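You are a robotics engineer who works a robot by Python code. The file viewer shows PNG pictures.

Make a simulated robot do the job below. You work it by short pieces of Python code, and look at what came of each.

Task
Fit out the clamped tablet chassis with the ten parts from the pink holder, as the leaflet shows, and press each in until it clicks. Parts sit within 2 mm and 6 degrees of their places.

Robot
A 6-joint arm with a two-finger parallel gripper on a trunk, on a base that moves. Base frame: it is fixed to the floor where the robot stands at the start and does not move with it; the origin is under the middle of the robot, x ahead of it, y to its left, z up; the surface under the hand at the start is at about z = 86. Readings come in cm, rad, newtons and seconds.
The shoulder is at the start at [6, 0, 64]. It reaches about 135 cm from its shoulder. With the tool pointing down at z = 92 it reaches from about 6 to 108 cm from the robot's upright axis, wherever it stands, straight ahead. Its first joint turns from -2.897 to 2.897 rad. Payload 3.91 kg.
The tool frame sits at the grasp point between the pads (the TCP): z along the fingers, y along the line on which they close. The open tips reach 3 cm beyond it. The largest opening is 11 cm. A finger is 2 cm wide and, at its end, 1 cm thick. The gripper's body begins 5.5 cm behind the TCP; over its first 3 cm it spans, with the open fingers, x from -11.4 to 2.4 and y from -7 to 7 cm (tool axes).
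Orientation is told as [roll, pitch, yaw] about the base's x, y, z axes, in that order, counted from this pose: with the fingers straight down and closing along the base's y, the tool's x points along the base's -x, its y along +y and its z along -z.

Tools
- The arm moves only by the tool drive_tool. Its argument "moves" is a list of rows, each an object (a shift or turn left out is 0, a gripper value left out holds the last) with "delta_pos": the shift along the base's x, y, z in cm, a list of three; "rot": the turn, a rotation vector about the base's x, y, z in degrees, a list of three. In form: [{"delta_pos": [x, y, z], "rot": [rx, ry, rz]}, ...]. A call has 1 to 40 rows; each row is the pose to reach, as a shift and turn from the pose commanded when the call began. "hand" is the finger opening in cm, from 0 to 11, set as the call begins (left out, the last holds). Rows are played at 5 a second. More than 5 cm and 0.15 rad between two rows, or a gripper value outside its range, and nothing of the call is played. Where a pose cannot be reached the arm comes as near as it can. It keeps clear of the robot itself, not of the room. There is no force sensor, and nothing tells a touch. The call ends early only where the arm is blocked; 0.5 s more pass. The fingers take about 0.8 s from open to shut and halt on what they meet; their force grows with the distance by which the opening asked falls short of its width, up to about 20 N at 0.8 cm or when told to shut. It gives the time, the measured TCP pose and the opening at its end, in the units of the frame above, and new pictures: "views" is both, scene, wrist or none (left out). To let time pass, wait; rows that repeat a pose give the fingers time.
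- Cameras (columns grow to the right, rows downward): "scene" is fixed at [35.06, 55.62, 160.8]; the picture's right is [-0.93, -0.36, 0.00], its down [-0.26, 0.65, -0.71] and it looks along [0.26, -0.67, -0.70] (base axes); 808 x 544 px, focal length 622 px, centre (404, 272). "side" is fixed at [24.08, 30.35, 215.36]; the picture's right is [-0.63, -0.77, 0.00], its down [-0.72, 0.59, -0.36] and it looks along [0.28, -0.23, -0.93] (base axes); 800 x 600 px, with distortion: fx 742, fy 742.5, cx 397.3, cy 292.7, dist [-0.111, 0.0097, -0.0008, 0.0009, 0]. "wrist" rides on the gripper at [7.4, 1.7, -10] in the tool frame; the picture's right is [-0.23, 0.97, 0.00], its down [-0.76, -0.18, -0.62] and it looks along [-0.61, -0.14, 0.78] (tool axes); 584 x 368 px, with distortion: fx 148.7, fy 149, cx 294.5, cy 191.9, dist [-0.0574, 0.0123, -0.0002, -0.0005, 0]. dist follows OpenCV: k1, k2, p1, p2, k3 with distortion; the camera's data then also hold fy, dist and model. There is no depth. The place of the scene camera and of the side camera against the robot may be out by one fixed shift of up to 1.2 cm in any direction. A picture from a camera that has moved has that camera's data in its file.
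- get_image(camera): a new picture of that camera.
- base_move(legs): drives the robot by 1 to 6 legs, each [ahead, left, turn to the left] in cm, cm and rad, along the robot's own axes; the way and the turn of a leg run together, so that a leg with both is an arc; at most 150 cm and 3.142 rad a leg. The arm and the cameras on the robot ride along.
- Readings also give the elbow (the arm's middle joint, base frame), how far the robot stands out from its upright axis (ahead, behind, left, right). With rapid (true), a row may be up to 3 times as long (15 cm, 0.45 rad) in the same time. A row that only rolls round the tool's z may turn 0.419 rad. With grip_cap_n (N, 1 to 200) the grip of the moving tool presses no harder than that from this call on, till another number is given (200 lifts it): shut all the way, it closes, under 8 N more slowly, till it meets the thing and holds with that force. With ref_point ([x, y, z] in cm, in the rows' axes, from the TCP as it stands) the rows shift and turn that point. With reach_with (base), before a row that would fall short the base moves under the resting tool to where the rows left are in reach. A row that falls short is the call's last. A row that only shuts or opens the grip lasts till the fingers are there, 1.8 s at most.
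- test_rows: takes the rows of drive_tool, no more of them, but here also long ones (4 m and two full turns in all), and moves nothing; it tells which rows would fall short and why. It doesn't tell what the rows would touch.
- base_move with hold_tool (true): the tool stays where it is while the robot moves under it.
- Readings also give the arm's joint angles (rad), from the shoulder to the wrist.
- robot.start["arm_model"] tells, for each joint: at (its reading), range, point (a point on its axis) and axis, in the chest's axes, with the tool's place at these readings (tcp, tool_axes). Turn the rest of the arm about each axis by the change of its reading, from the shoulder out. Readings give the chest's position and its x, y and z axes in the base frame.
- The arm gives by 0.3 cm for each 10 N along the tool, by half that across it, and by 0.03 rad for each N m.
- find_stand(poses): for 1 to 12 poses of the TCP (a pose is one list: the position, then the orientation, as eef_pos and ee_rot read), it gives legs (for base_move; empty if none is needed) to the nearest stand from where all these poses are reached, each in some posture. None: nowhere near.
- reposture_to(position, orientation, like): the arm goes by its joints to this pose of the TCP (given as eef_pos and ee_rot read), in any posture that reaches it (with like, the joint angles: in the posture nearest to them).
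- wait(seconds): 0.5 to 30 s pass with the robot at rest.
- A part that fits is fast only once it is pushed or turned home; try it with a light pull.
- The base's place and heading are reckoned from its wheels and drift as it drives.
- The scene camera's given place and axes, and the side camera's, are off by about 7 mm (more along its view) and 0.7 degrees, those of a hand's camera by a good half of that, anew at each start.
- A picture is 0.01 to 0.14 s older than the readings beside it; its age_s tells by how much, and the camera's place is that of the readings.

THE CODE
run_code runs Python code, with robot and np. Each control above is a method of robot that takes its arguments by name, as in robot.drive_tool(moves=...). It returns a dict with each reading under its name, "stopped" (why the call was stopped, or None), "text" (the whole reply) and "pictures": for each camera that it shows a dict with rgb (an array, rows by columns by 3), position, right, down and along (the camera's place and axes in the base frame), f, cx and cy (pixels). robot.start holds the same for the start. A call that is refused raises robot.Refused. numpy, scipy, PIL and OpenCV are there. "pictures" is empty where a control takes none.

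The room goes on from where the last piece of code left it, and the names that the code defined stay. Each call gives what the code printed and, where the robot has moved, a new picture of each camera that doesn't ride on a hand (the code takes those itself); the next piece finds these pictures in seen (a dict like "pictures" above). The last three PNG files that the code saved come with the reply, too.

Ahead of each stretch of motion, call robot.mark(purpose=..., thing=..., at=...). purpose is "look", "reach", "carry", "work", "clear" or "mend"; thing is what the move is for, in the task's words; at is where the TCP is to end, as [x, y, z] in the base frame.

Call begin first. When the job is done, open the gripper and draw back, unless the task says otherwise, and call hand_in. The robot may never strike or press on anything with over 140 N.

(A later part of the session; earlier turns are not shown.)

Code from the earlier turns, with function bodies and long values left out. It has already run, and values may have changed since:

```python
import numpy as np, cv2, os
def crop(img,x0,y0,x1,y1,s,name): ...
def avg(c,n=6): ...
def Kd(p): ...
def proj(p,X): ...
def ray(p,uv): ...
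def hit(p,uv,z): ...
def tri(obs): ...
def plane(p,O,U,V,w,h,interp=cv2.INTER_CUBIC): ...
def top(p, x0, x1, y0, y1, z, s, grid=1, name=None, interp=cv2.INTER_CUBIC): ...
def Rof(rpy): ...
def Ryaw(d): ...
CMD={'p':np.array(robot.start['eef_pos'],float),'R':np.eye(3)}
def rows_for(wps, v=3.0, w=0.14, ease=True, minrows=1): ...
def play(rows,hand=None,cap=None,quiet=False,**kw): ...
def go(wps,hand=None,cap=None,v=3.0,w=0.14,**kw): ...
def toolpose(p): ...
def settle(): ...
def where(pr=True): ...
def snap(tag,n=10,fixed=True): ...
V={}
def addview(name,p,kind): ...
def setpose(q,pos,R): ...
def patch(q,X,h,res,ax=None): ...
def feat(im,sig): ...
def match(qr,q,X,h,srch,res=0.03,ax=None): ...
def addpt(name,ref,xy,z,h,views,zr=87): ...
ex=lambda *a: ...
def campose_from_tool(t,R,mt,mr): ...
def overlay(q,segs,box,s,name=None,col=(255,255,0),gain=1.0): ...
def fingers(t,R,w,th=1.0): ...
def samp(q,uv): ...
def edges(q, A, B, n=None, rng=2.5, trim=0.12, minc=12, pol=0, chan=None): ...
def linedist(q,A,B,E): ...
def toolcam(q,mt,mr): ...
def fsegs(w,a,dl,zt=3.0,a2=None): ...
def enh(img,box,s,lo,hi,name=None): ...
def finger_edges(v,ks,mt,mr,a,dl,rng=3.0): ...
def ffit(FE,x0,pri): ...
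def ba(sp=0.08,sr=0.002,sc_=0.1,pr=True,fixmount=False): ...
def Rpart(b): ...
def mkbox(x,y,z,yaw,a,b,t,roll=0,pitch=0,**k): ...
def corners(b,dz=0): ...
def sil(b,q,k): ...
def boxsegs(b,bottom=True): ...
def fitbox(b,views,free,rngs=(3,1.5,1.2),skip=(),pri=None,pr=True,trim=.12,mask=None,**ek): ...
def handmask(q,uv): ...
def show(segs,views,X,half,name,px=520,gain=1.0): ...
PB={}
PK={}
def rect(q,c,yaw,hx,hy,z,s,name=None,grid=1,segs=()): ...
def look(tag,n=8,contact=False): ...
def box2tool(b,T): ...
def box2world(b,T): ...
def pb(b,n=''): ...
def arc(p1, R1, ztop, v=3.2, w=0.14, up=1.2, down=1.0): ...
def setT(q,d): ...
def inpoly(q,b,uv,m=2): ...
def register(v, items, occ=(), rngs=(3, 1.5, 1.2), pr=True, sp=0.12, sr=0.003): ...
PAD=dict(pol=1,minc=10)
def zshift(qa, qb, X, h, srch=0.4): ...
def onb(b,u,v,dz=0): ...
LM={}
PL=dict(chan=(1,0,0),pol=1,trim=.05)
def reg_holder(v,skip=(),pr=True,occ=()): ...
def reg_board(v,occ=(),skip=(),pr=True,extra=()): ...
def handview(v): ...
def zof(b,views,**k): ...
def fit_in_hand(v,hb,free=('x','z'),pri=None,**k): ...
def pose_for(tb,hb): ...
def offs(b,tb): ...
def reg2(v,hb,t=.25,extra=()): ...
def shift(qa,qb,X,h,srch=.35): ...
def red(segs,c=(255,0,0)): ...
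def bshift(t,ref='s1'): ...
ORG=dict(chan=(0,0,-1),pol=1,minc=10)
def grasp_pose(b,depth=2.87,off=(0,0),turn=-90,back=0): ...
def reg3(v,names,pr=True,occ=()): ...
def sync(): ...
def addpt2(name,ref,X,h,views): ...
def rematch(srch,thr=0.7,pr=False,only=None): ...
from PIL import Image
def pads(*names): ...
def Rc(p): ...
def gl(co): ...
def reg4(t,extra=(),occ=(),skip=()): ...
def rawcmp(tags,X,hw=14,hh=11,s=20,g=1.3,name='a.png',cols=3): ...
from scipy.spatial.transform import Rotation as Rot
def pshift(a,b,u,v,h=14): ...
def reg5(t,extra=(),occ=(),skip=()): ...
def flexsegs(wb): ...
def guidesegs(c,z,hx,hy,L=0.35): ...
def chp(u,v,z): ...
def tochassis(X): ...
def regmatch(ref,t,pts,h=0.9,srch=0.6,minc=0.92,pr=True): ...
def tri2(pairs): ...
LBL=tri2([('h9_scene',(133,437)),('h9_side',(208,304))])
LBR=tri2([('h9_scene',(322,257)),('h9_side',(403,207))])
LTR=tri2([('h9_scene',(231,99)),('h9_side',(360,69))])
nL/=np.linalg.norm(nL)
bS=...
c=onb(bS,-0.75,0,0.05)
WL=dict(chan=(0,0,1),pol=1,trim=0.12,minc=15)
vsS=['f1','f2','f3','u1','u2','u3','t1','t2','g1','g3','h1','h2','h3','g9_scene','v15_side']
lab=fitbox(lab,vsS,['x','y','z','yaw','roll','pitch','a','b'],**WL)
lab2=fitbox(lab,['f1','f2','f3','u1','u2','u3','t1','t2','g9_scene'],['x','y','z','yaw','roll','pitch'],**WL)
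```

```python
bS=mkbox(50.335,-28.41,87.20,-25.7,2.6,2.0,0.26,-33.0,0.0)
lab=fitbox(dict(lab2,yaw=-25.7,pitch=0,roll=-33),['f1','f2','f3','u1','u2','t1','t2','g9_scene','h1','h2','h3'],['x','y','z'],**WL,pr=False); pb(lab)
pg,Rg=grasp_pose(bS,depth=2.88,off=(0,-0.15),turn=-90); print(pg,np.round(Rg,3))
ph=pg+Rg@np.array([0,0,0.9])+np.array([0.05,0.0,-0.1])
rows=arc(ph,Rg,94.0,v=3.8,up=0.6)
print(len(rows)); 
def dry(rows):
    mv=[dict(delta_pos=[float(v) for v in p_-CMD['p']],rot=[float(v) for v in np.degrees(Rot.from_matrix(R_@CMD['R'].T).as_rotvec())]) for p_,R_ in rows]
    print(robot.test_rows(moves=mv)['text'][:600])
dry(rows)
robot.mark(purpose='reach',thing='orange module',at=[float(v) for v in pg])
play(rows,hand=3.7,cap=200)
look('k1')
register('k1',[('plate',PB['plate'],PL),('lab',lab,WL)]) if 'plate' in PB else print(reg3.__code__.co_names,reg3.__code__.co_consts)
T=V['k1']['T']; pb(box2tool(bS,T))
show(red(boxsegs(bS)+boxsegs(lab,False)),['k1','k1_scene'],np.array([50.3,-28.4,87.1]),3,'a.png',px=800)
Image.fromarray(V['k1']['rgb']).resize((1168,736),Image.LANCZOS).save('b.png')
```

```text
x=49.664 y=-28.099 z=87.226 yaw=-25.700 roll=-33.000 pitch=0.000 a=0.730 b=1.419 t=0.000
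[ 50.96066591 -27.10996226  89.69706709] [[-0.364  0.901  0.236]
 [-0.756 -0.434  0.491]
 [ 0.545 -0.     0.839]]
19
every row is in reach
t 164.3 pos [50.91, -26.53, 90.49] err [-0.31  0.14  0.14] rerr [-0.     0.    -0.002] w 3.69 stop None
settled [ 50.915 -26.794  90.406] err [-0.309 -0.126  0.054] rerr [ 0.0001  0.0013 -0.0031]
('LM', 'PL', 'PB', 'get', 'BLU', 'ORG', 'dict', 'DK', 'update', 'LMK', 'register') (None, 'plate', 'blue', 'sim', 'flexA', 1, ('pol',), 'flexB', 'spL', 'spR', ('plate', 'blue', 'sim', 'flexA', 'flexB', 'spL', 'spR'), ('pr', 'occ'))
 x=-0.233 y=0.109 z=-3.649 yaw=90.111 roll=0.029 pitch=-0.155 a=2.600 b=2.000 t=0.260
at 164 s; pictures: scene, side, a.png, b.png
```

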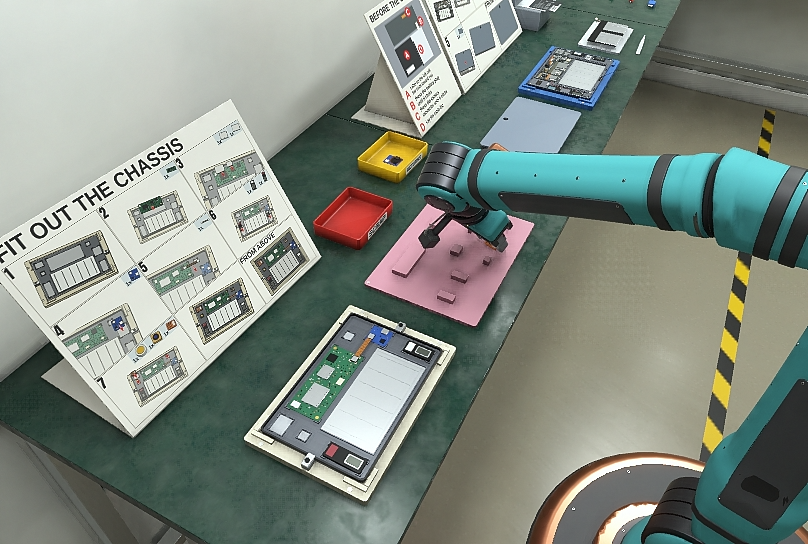

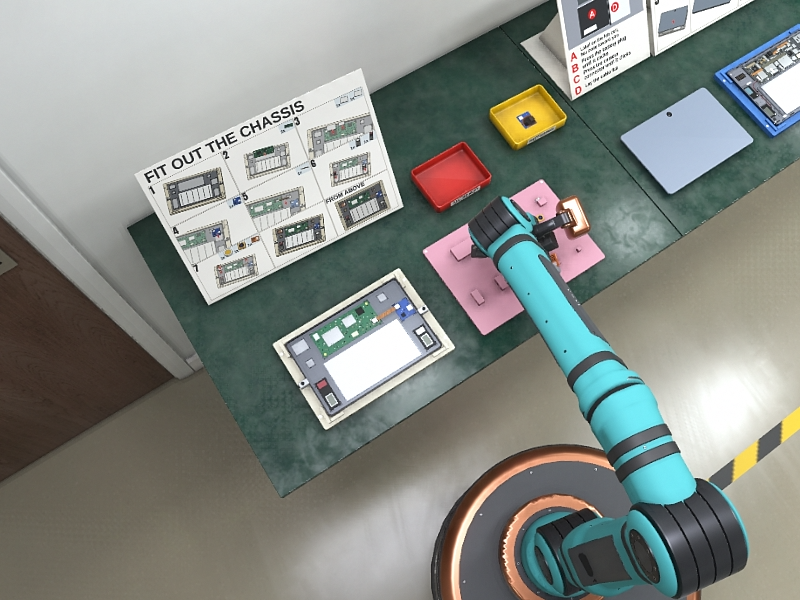

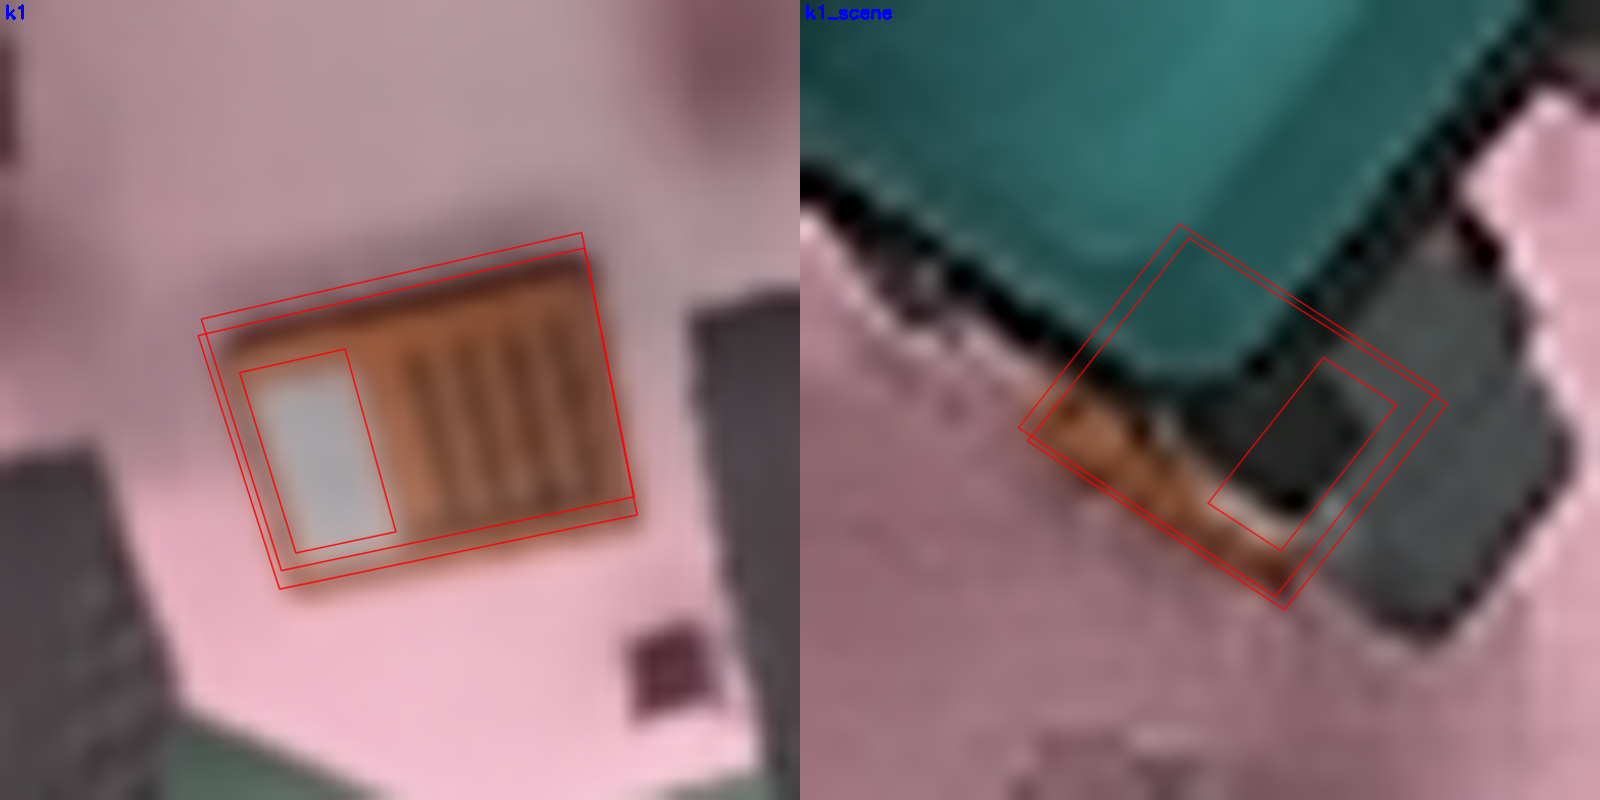

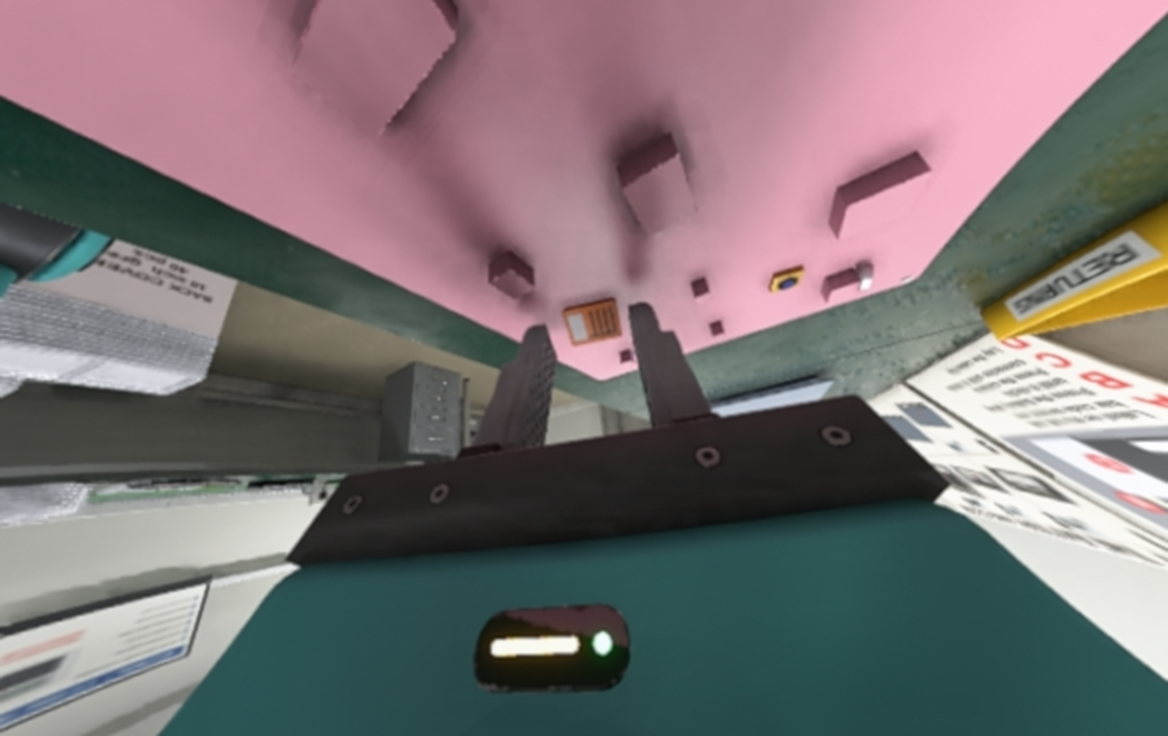

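```python
print(type(LM), list(LM.keys()) if isinstance(LM,dict) else LM); 
PB['sim']=dict(bS)
plate=LM['plate'] if not isinstance(LM['plate'],tuple) else LM['plate'][0]
pb(plate)
def regS(t):
    for i in range(2): register(t,[('plate',plate,PL),('lab',lab,WL),('sim',bS,dict(chan=(1,0,-1),pol=1,minc=10))],rngs=(4,2,1.2),pr=(i==1))
    return V[t]['T']
T=regS('k1'); h=box2tool(bS,T); pb(h)
show(red(boxsegs(bS)+boxsegs(lab,False))+red(fingers(*T,V['k1']['w']+.1),(0,255,0)),['k1','k1_scene','k1_side'],np.array([50.3,-28.4,87.1]),3.2,'a.png',px=700)
```

```text
<class 'dict'> ['plate']
 x=56.240 y=-24.182 z=86.449 yaw=-5.986 roll=0.000 pitch=0.000 a=20.408 b=29.049 t=0.152
k1 T [ 51.036 -26.603  90.301] d [ 0.121  0.191 -0.105] [-0.0029 -0.0018 -0.0006] vs cmd [-0.187  0.065 -0.051] [-0.0028 -0.0005 -0.0037] sd [0.041 0.06  0.043]
    plate2:30/-0.24 lab0:4/0.14 lab1:8/-0.11 lab2:4/-0.30 lab3:8/-0.17 sim0:13/-0.69 sim2:12/0.42 sim3:9/0.10
 x=-0.077 y=0.154 z=-3.653 yaw=90.229 roll=0.133 pitch=-0.037 a=2.600 b=2.000 t=0.260
at 164 s; pictures: a.png
```

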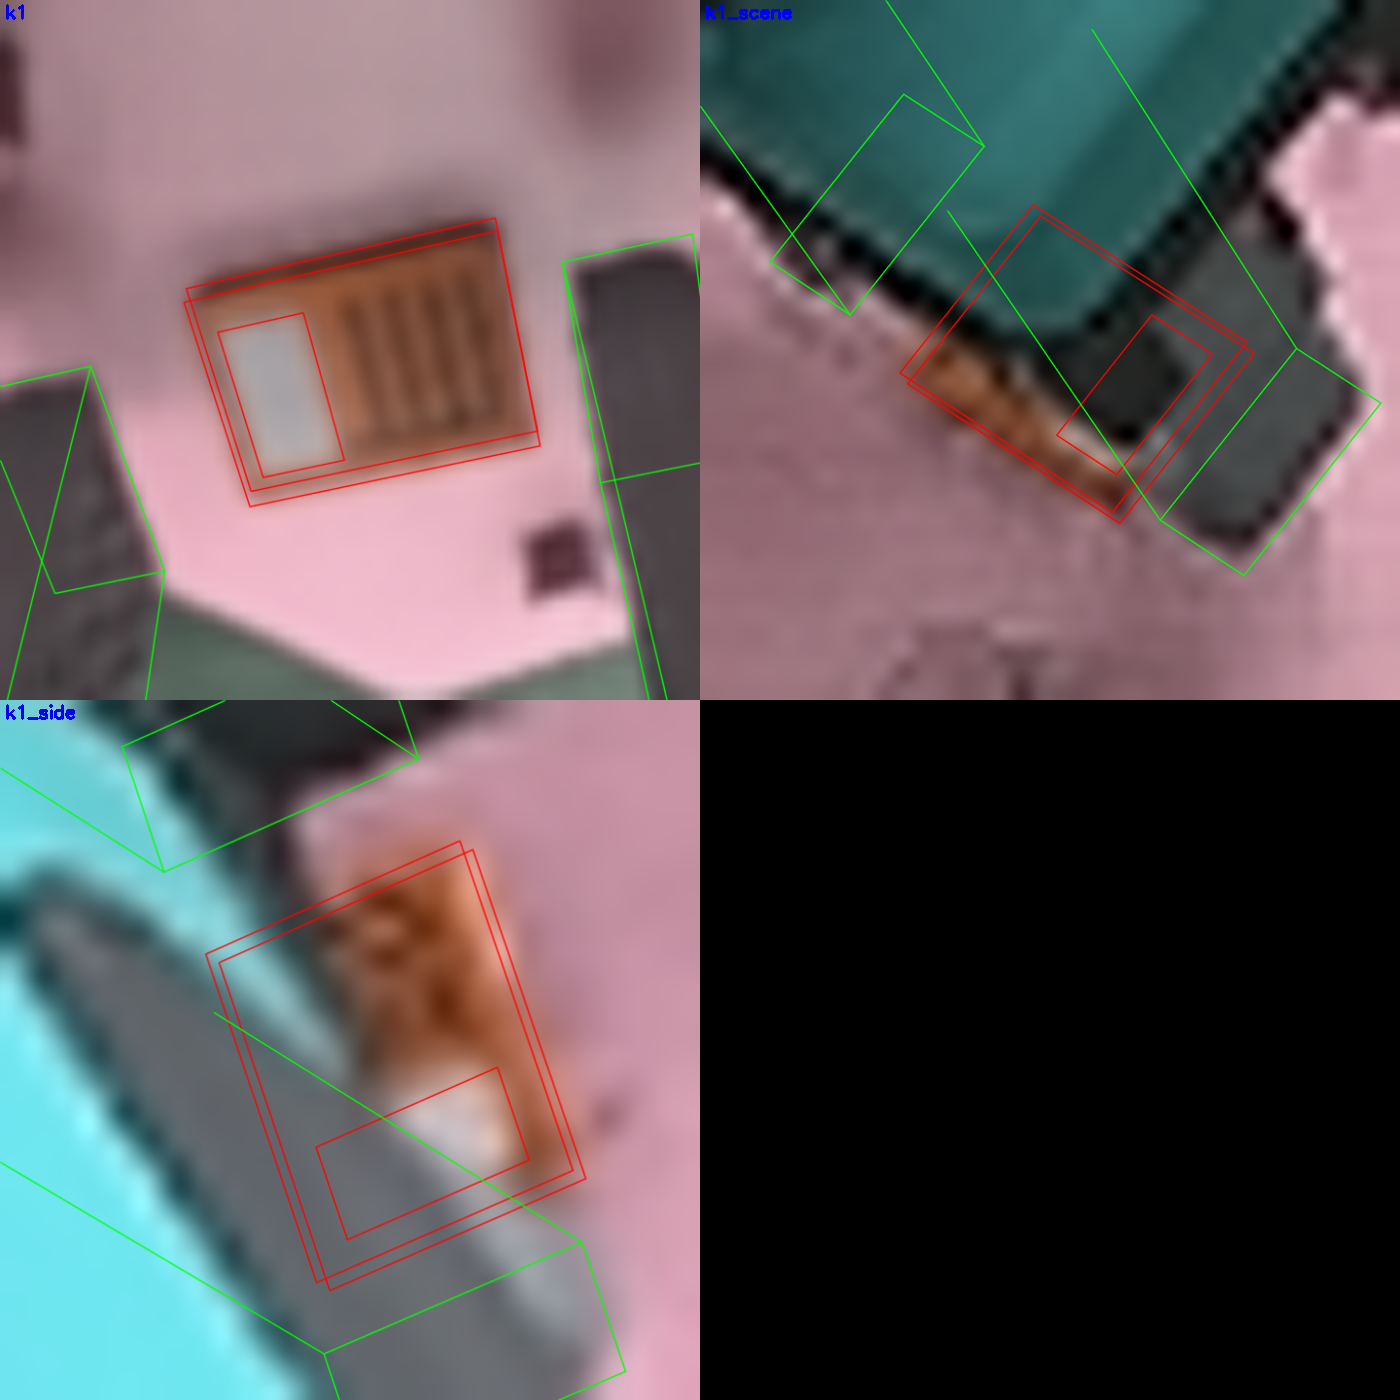

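```python
def regS(t,rngs=(8,4,2,1.2)):
    for i in range(2): register(t,[('plate',plate,PL),('lab',lab,WL)],rngs=rngs if i==0 else (2,1.2),pr=(i==1))
    return V[t]['T']
T=regS('k1'); h=box2tool(bS,T); pb(h)
cs=corners(plate); S=[np.linspace(cs[i],cs[(i+1)%4],60) for i in range(4)]
a=overlay(V['k1'],red(S+boxsegs(bS)),(0,0,584,230),3)
Image.fromarray(a).save('a.png'); print(cs)
```

```text
k1 T [ 51.031 -26.63   90.319] d [ 0.116  0.164 -0.086] [-0.002  -0.0014 -0.0006] vs cmd [-0.193  0.038 -0.032] [-0.0019 -0.0001 -0.0037] sd [0.053 0.07  0.051]
    plate2:30/-0.14 lab0:4/-0.17 lab1:8/-0.13 lab2:4/-0.03 lab3:8/-0.12
 x=-0.108 y=0.149 z=-3.654 yaw=90.209 roll=0.097 pitch=-0.072 a=2.600 b=2.000 t=0.260
code12:13: RuntimeWarning: invalid value encountered in cast
  cv2.polylines(a,[np.round(uv*16).astype(np.int32)],False,c,1,cv2.LINE_AA,4)
[[ 67.90336665 -10.80069225  86.44931112]
 [ 47.60710336  -8.67243419  86.44931112]
 [ 44.57762381 -37.56325134  86.44931112]
 [ 64.8738871  -39.69150941  86.44931112]]
at 164 s; pictures: a.png
```

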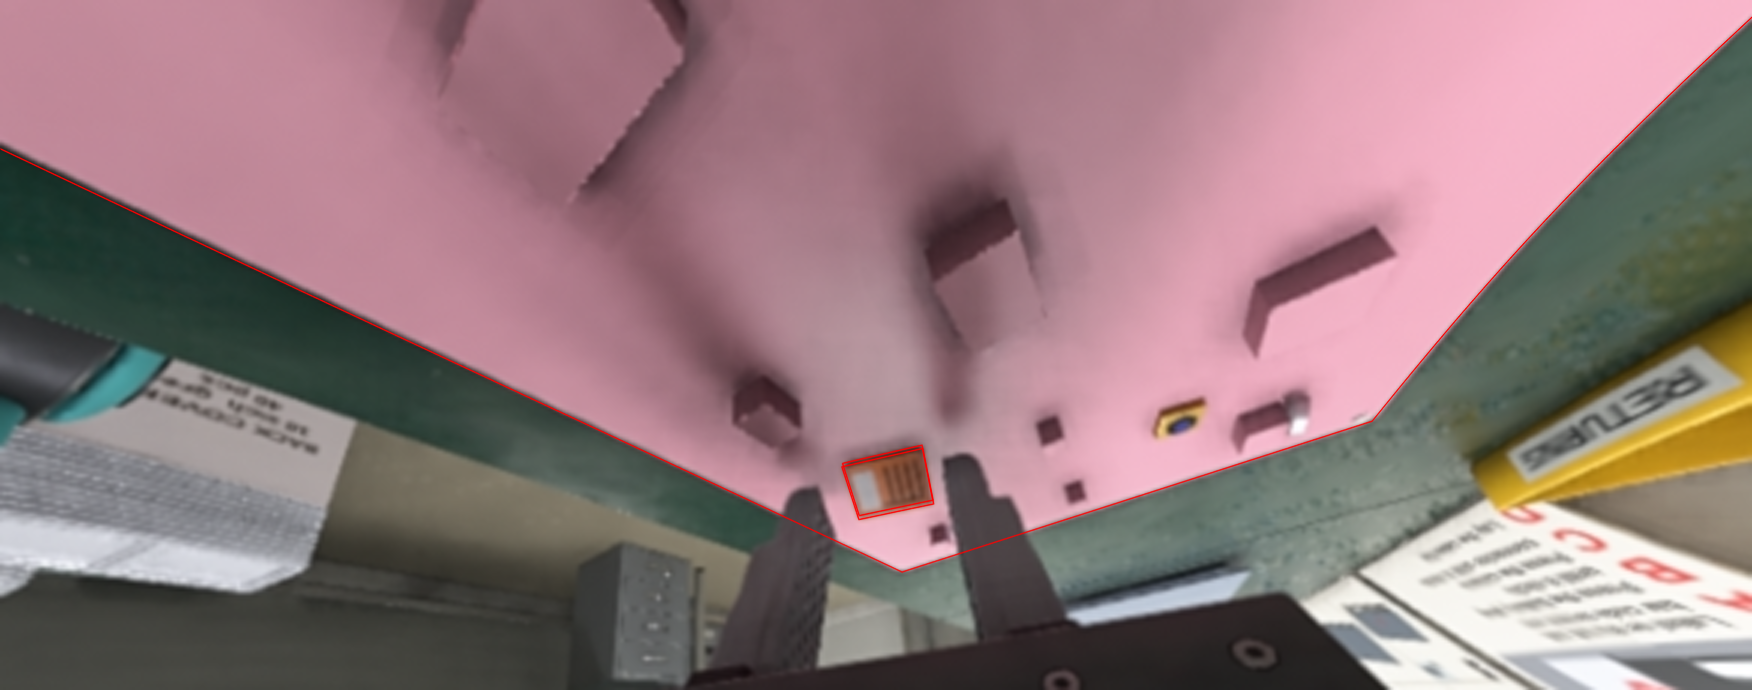

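```python
c=onb(plate,0,-(plate['b']-16)/2,0); plateH=dict(plate,x=c[0],y=c[1],b=16.0)
def regS(t,rngs=(4,2,1.2),extra=None):
    items=[('plate',plateH,dict(PL,minc=25))]+([('lab',lab,WL)] if extra is None else extra)
    for i in range(2): register(t,items,rngs=rngs if i==0 else (2,1.2),pr=(i==1))
    return V[t]['T']
T=regS('k1'); h=box2tool(bS,T); pb(h)
d=T[1]@np.array([h['x']+0.15,h['y'],h['z']+2.88]); print(d)
go([(CMD['p']+d,CMD['R'])],v=0.7)
look('k2'); T=regS('k2'); h=box2tool(bS,T); pb(h)
show(red(boxsegs(bS)+boxsegs(lab,False))+red(fingers(*T,V['k2']['w']+.1),(0,255,0)),['k2','k2_scene'],np.array([50.3,-28.4,87.1]),3.0,'a.png',px=800)
```

```text
k1 T [ 51.05  -26.601  90.344] d [ 0.136  0.193 -0.061] [-0.0014 -0.0008 -0.0003] vs cmd [-0.173  0.067 -0.007] [-0.0013  0.0005 -0.0034] sd [0.048 0.063 0.044]
    plate1:29/-0.12 plate2:30/-0.12 lab0:4/-0.19 lab1:8/-0.09 lab2:4/0.02 lab3:8/-0.14
 x=-0.091 y=0.146 z=-3.694 yaw=90.169 roll=0.079 pitch=-0.100 a=2.600 b=2.000 t=0.260
[-0.08435085 -0.50771741 -0.64955805]
t 165.1 pos [51.01, -27.07, 89.77] err [-0.13  0.11  0.07] rerr [ 0.001  0.002 -0.003] w 3.69 stop None
settled [ 50.919 -27.367  89.831] err [-0.22  -0.191  0.128] rerr [-0.0007  0.0023 -0.0032]
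k2 T [ 51.114 -27.161  89.688] d [ 0.194  0.207 -0.143] [-0.001  -0.0009 -0.0001] vs cmd [-0.025  0.015 -0.014] [-0.0017  0.0014 -0.0033] sd [0.05  0.062 0.042]
    plate1:27/-0.12 plate2:31/-0.10 lab0:4/-0.13 lab1:8/-0.11 lab2:4/0.08 lab3:8/-0.19
 x=-0.133 y=-0.154 z=-2.884 yaw=90.144 roll=0.121 pitch=-0.129 a=2.600 b=2.000 t=0.260
at 165 s; pictures: scene, side, a.png
```

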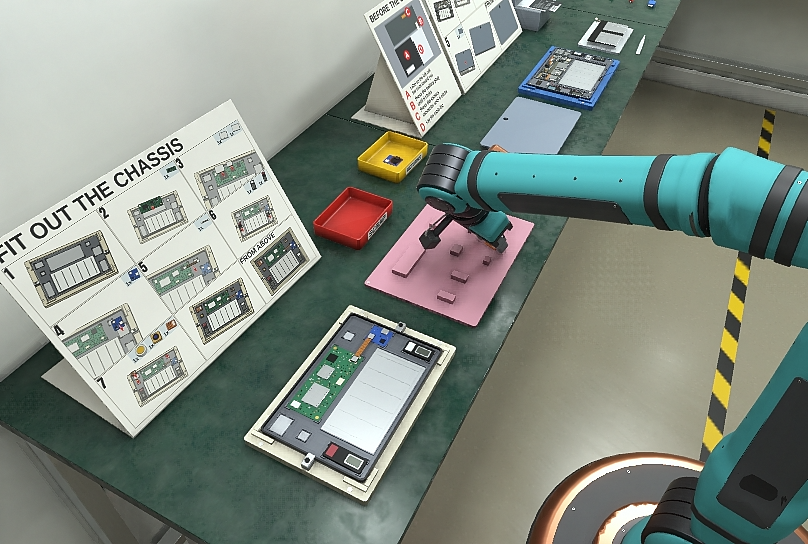

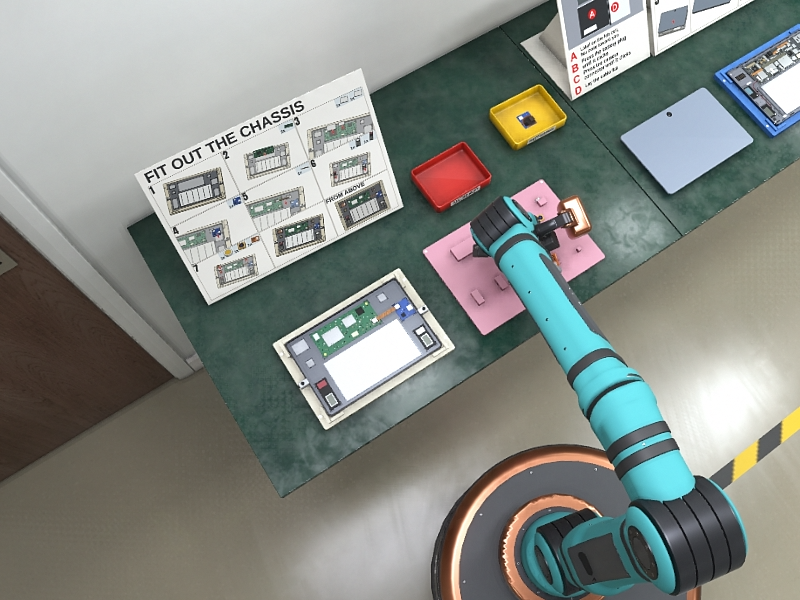

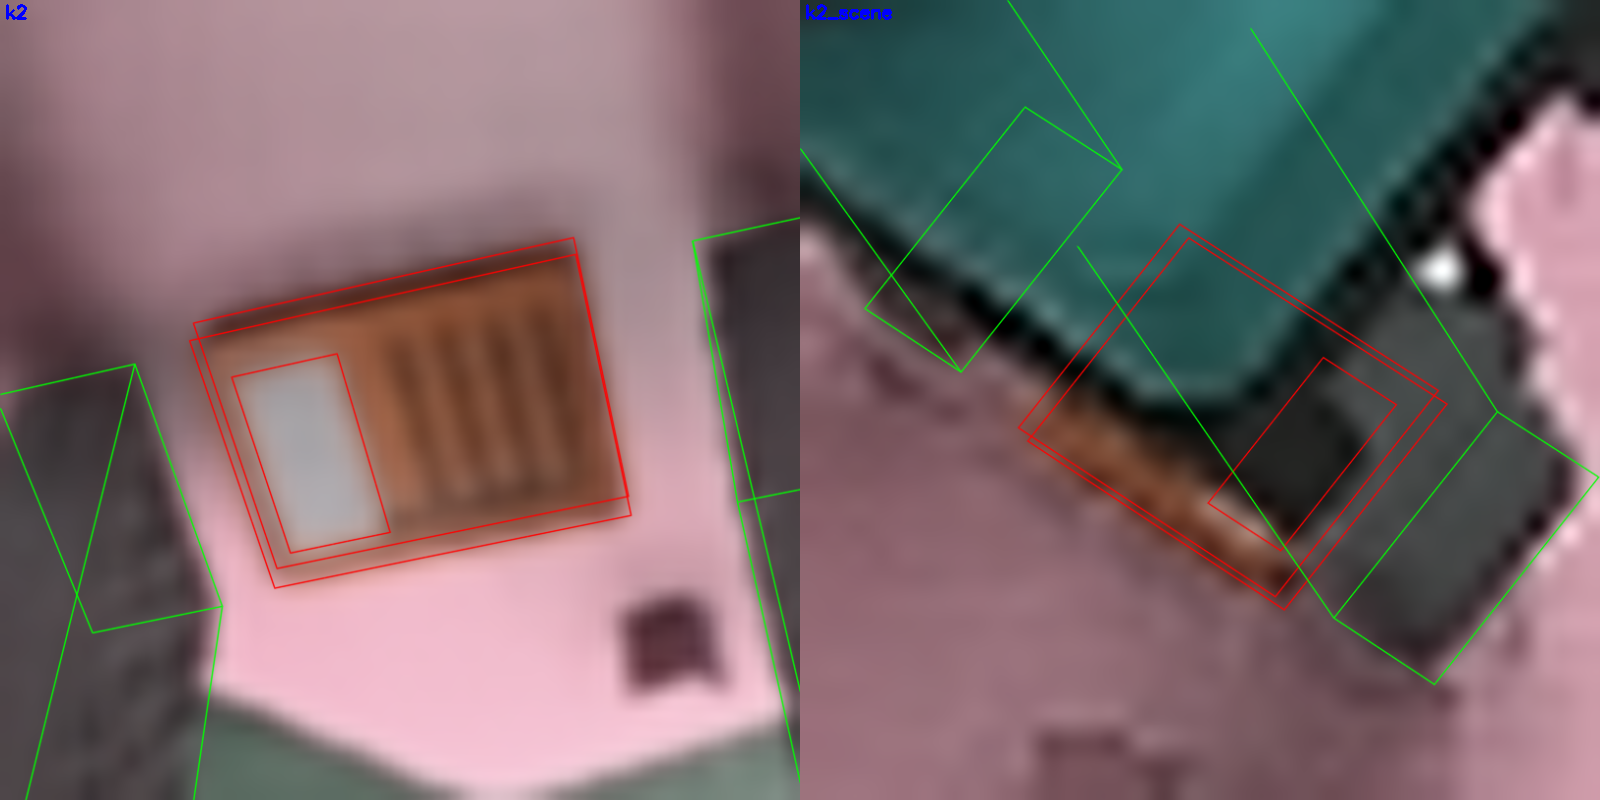

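```python
d=T[1]@np.array([0,-0.13,-0.03])
go([(CMD['p']+d,CMD['R'])],v=0.5)
play([(CMD['p'],CMD['R'])],hand=0,cap=8)
look('k3'); print(V['k3']['w'])
ptsK=[(50.05,-23.7,87.0),(55.85,-23.6,86.9),(49.7,-33.8,86.9),(55.2,-30.2,86.9),(54.7,-35.1,86.9),(58.7,-33.15,86.7),(61.6,-28.8,86.9),(61.5,-35.0,86.9),(53.9,-18.5,87.2),(64.5,-39.2,86.45)]
T=regmatch('k2','k3',ptsK,h=1.0)
l3=fitbox(lab,['k3'],['x','y'],**WL); HLab=box2tool(l3,T); pb(HLab); pb(box2tool(lab,T)); pb(box2tool(bS,T))
show(red(boxsegs(bS)+boxsegs(lab,False)),['k3','k3_scene'],np.array([50.3,-28.4,87.1]),3.0,'a.png',px=800)
```

```text
t 165.6 pos [50.77, -26.97, 89.82] err [-0.24  0.16  0.14] rerr [-0.     0.    -0.002] w 3.69 stop None
t 166.6 pos [50.78, -26.92, 89.8] err [-0.23  0.21  0.12] rerr [ 0.     0.003 -0.004] w 2.57 stop None
settled [ 50.825 -27.163  89.722] err [-0.19  -0.029  0.044] rerr [ 0.0015  0.0043 -0.0038]
2.57
k3 T [ 50.946 -27.045  89.667] d [ 0.1215  0.1183 -0.0546 -0.0022 -0.0003 -0.0004] n 8 res px [-0.37  0.76 -0.03  0.06 -0.01 -0.07 -0.   -0.    0.02 -0.05 -0.1   0.03
  0.03 -0.01  0.09  0.02]
x=49.592±0.011 y=-28.048±0.014
    k30:4/-0.03 k31:4/-0.10 k32:4/-0.05 k33:8/-0.08
 x=-0.084 y=-0.771 z=-2.863 yaw=90.102 roll=0.135 pitch=-0.293 a=0.730 b=1.419 t=0.000
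 x=-0.072 y=-0.683 z=-2.871 yaw=90.102 roll=0.135 pitch=-0.293 a=0.730 b=1.419 t=0.000
 x=-0.096 y=0.056 z=-2.883 yaw=90.102 roll=0.135 pitch=-0.293 a=2.600 b=2.000 t=0.260
at 167 s; pictures: scene, side, a.png
```

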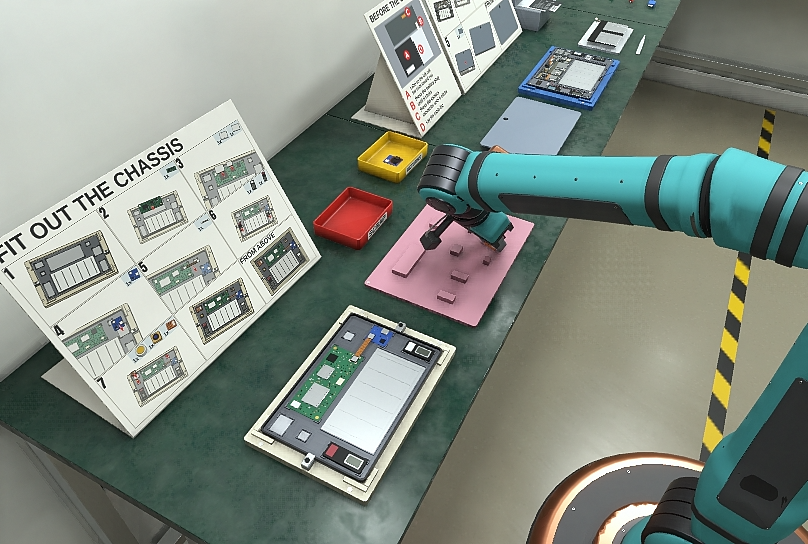

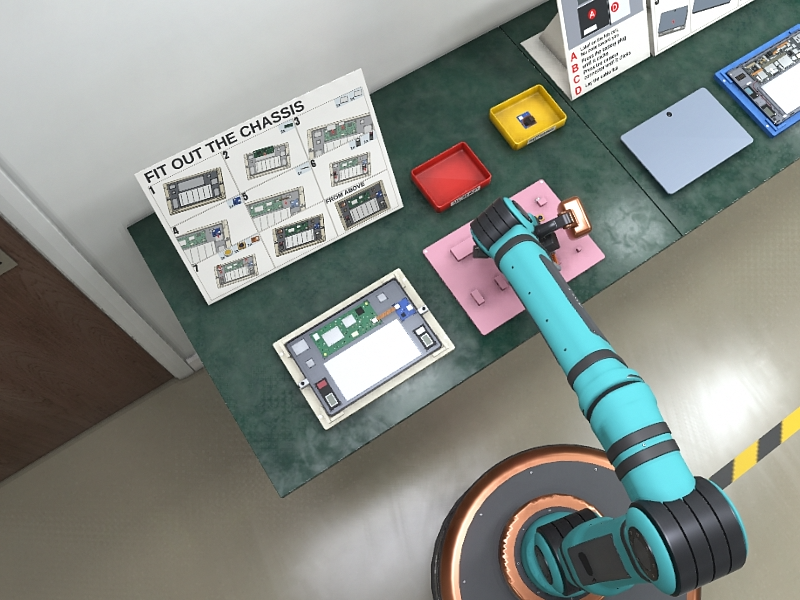

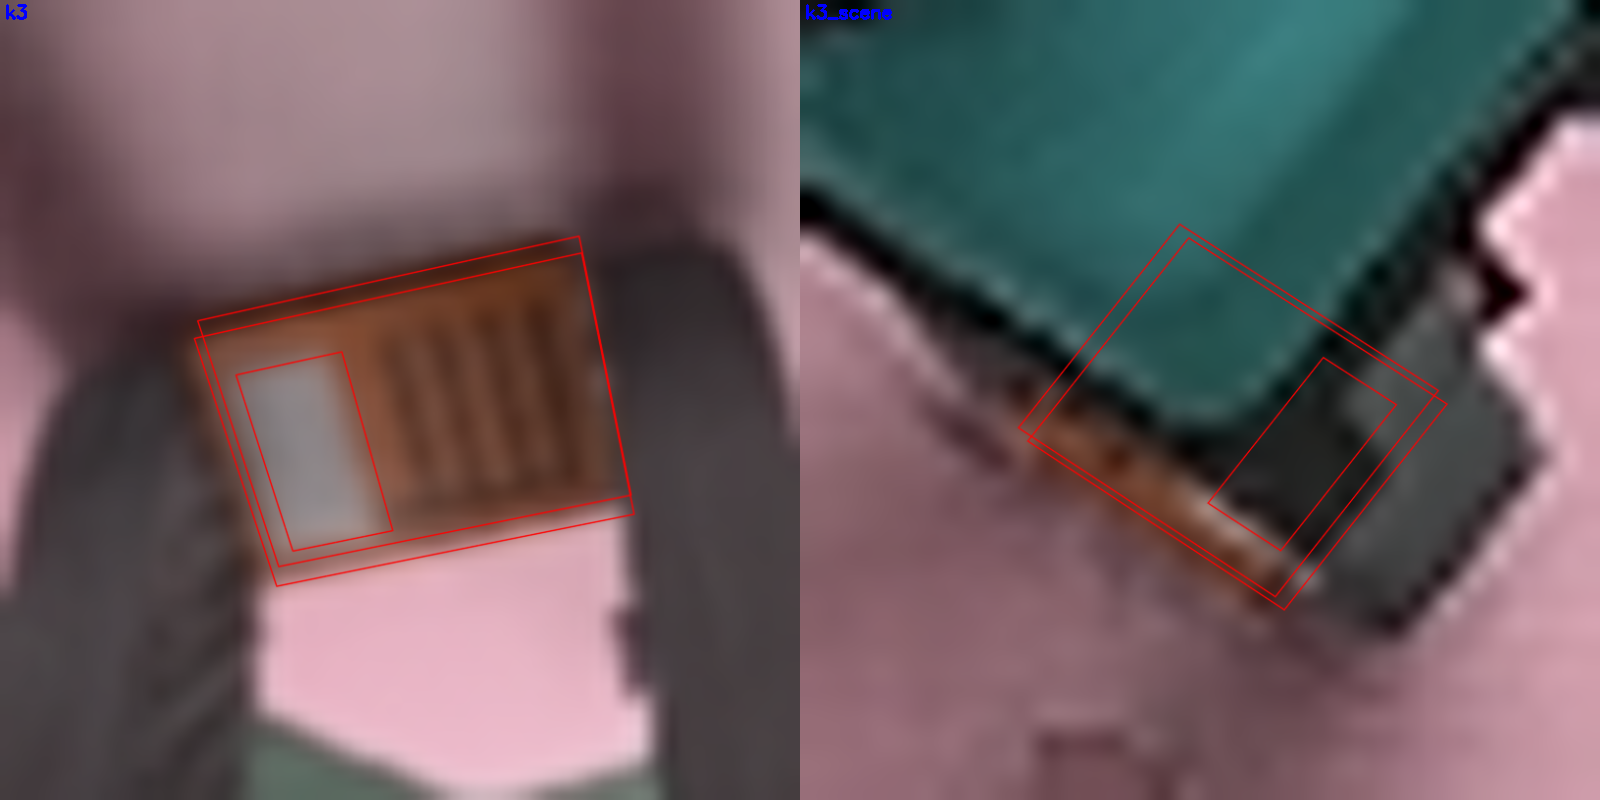

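```python
ims=[]
for t,box in [('f4',(440,160,584,270)),('v1',(440,160,584,300)),('v15',(440,160,584,300))]:
    ims.append(cv2.resize(V[t]['rgb'][box[1]:box[1]+130,box[0]:box[2]].astype(np.uint8),None,fx=6,fy=6,interpolation=cv2.INTER_CUBIC))
Image.fromarray(np.hstack(ims[:2])).save('a.png')
Image.fromarray(cv2.resize(V['k3_scene']['rgb'][215:420,120:330].astype(np.uint8),None,fx=7,fy=7,interpolation=cv2.INTER_CUBIC)).save('b.png')
```

```text
at 167 s; pictures: a.png, b.png
```

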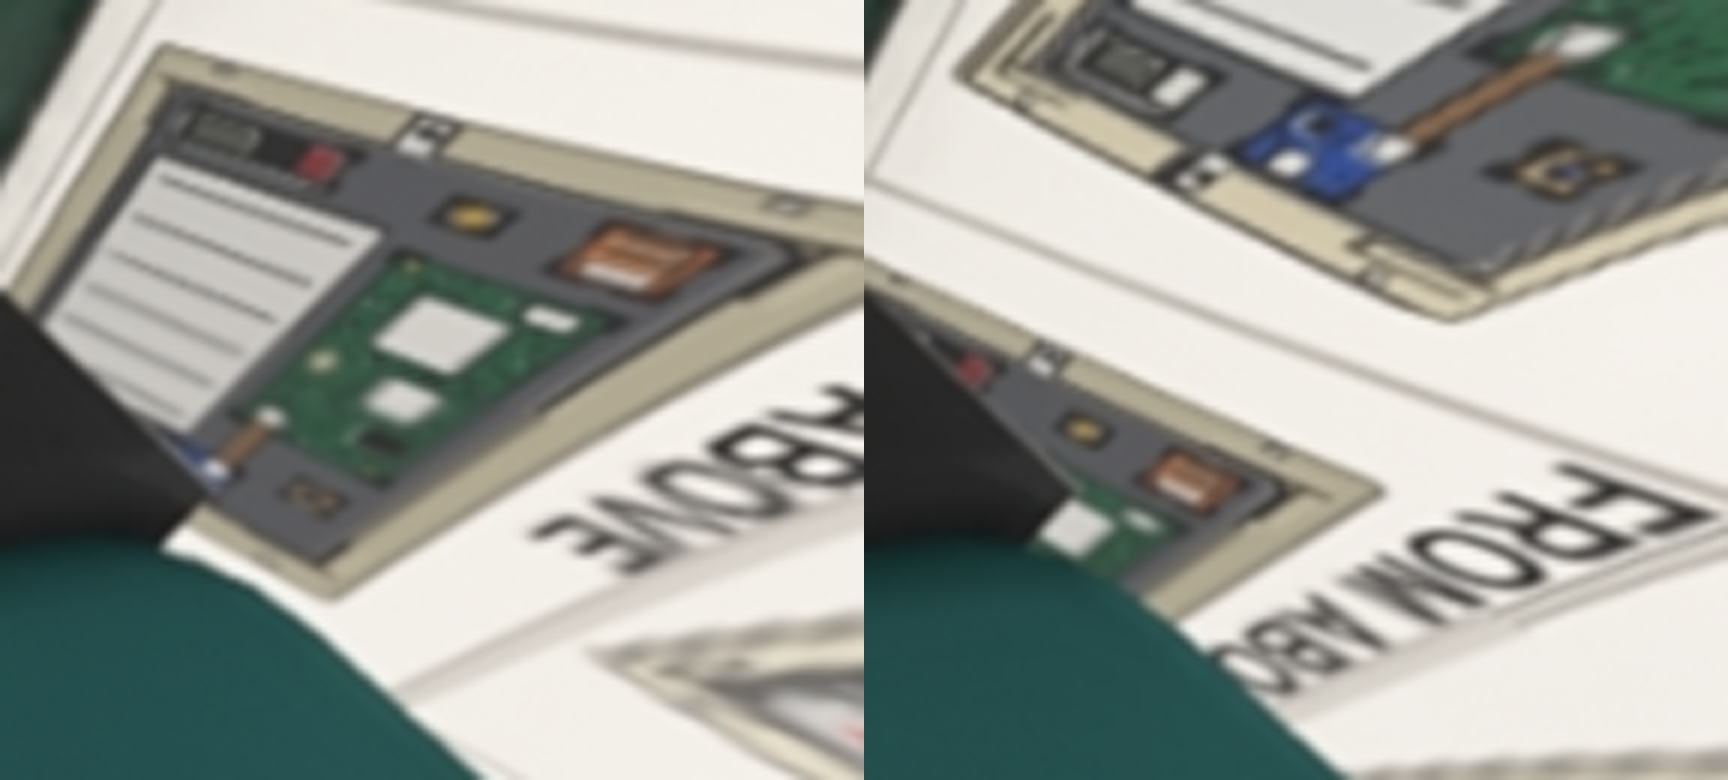

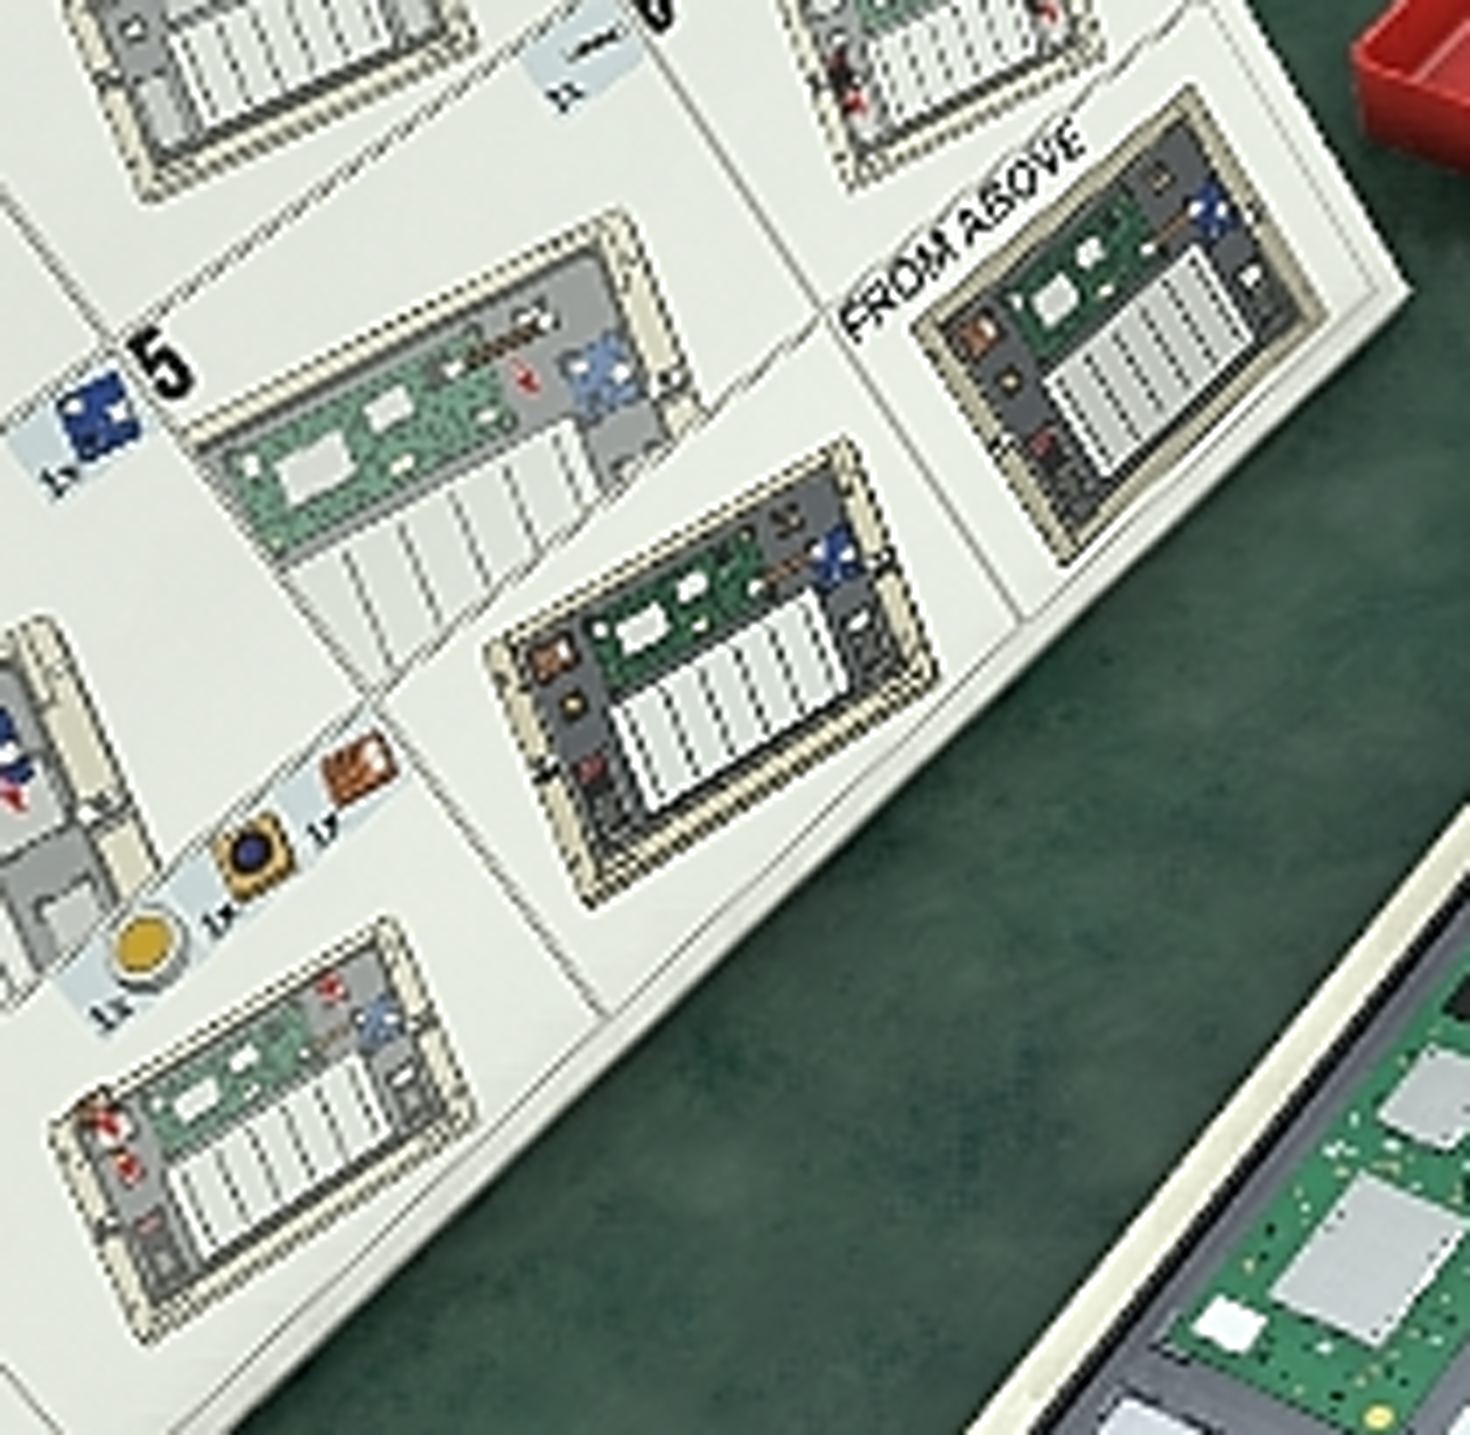

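```python
HO=box2tool(bS,V['k3']['T']); HO.update(x=-0.10,y=0.0,z=-2.88,yaw=90.0,pitch=0.0)
pk=PK['sim']; tb=mkbox(pk['x'],pk['y'],88.0,84.07,2.6,2.0,0.26)
p,R=pose_for(tb,HO); print(p,np.round(R,3))
rows=arc(p+np.array([0.03,0.05,0.7]),R,94.5,v=3.8); print(len(rows)); dry(rows)
robot.mark(purpose='carry',thing='orange module',at=[float(v) for v in p])
play(rows)
look('k4')
EXO=pads('coin','sim')+[('bay',PK['bay'],PAD)]
for i in range(2): reg5('k4',extra=EXO,occ=[box2world(HO,V['k4']['T'])])
T=V['k4']['T']; wb=box2world(HO,T); pb(wb); offs(wb,tb)
w_=box2world(HLab,T); f_=fitbox(w_,['k4'],['x','y'],pr=False,**WL); pb(box2tool(f_,T))
show(red(boxsegs(wb))+red(boxsegs(pk,False),(0,255,0)),['k4','k4_scene'],np.array([pk['x'],pk['y'],88.0]),3.0,'a.png',px=800,gain=1.4)
Image.fromarray(V['k4']['rgb']).resize((1168,736),Image.LANCZOS).save('b.png')
```

```text
[66.79320279 18.72033451 90.88022756] [[ 0.995  0.103 -0.002]
 [-0.103  0.995  0.   ]
 [ 0.002 -0.     1.   ]]
20
every row is in reach
t 171.7 pos [66.9, 19.14, 91.83] err [0.08 0.37 0.25] rerr [-0.005  0.002 -0.006] w 2.57 stop None
settled [66.839 18.995 91.705] err [0.016 0.225 0.125] rerr [-0.0038  0.0034 -0.0065]
k4 T [66.971 18.846 91.73 ] d [ 0.132 -0.149  0.025] [ 0.0019 -0.0012  0.004 ] vs cmd [0.148 0.076 0.15 ] [-0.0018  0.0022 -0.0025] sd [0.014 0.01  0.033]
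    bd0:28/0.02 bd1:40/-0.19 bd2:31/0.05 bd3:40/0.10 wc0:3/-0.10 wc1:4/-0.12 wc2:5/0.06 cc0:4/-0.00 cc1:5/0.28 cc2:4/-0.02 cc3:5/0.17 kc0:7/0.02 kc1:6/-0.06 kc2:7/-0.07 kc3:6/-0.16 coin0:7/-0.24 coin1:7/-0.01 coin2:7/-0.09 coin3:6/0.10 sim1:13/0.31 bay0:23/0.29 bay2:40/0.09 bay3:40/-0.15
k4 T [66.971 18.846 91.73 ] d [ 0.132 -0.149  0.025] [ 0.0019 -0.0012  0.004 ] vs cmd [0.148 0.076 0.15 ] [-0.0018  0.0022 -0.0025] sd [0.014 0.01  0.033]
    bd0:28/0.02 bd1:40/-0.19 bd2:31/0.05 bd3:40/0.10 wc0:3/-0.10 wc1:4/-0.12 wc2:5/0.06 cc0:4/-0.00 cc1:5/0.28 cc2:4/-0.02 cc3:5/0.17 kc0:7/0.02 kc1:6/-0.06 kc2:7/-0.07 kc3:6/-0.16 coin0:7/-0.24 coin1:7/-0.01 coin2:7/-0.09 coin3:6/0.10 sim1:13/0.31 bay0:23/0.29 bay2:40/0.09 bay3:40/-0.15
 x=66.872 y=18.851 z=88.850 yaw=83.928 roll=0.115 pitch=0.119 a=2.600 b=2.000 t=0.260
to go [-0.172 -0.121 -0.85 ] deg [ 0.11 -0.13  0.14]
 x=-0.131 y=-0.767 z=-2.864 yaw=90.102 roll=0.135 pitch=-0.293 a=0.730 b=1.419 t=0.000
at 172 s; pictures: scene, side, a.png, b.png
```

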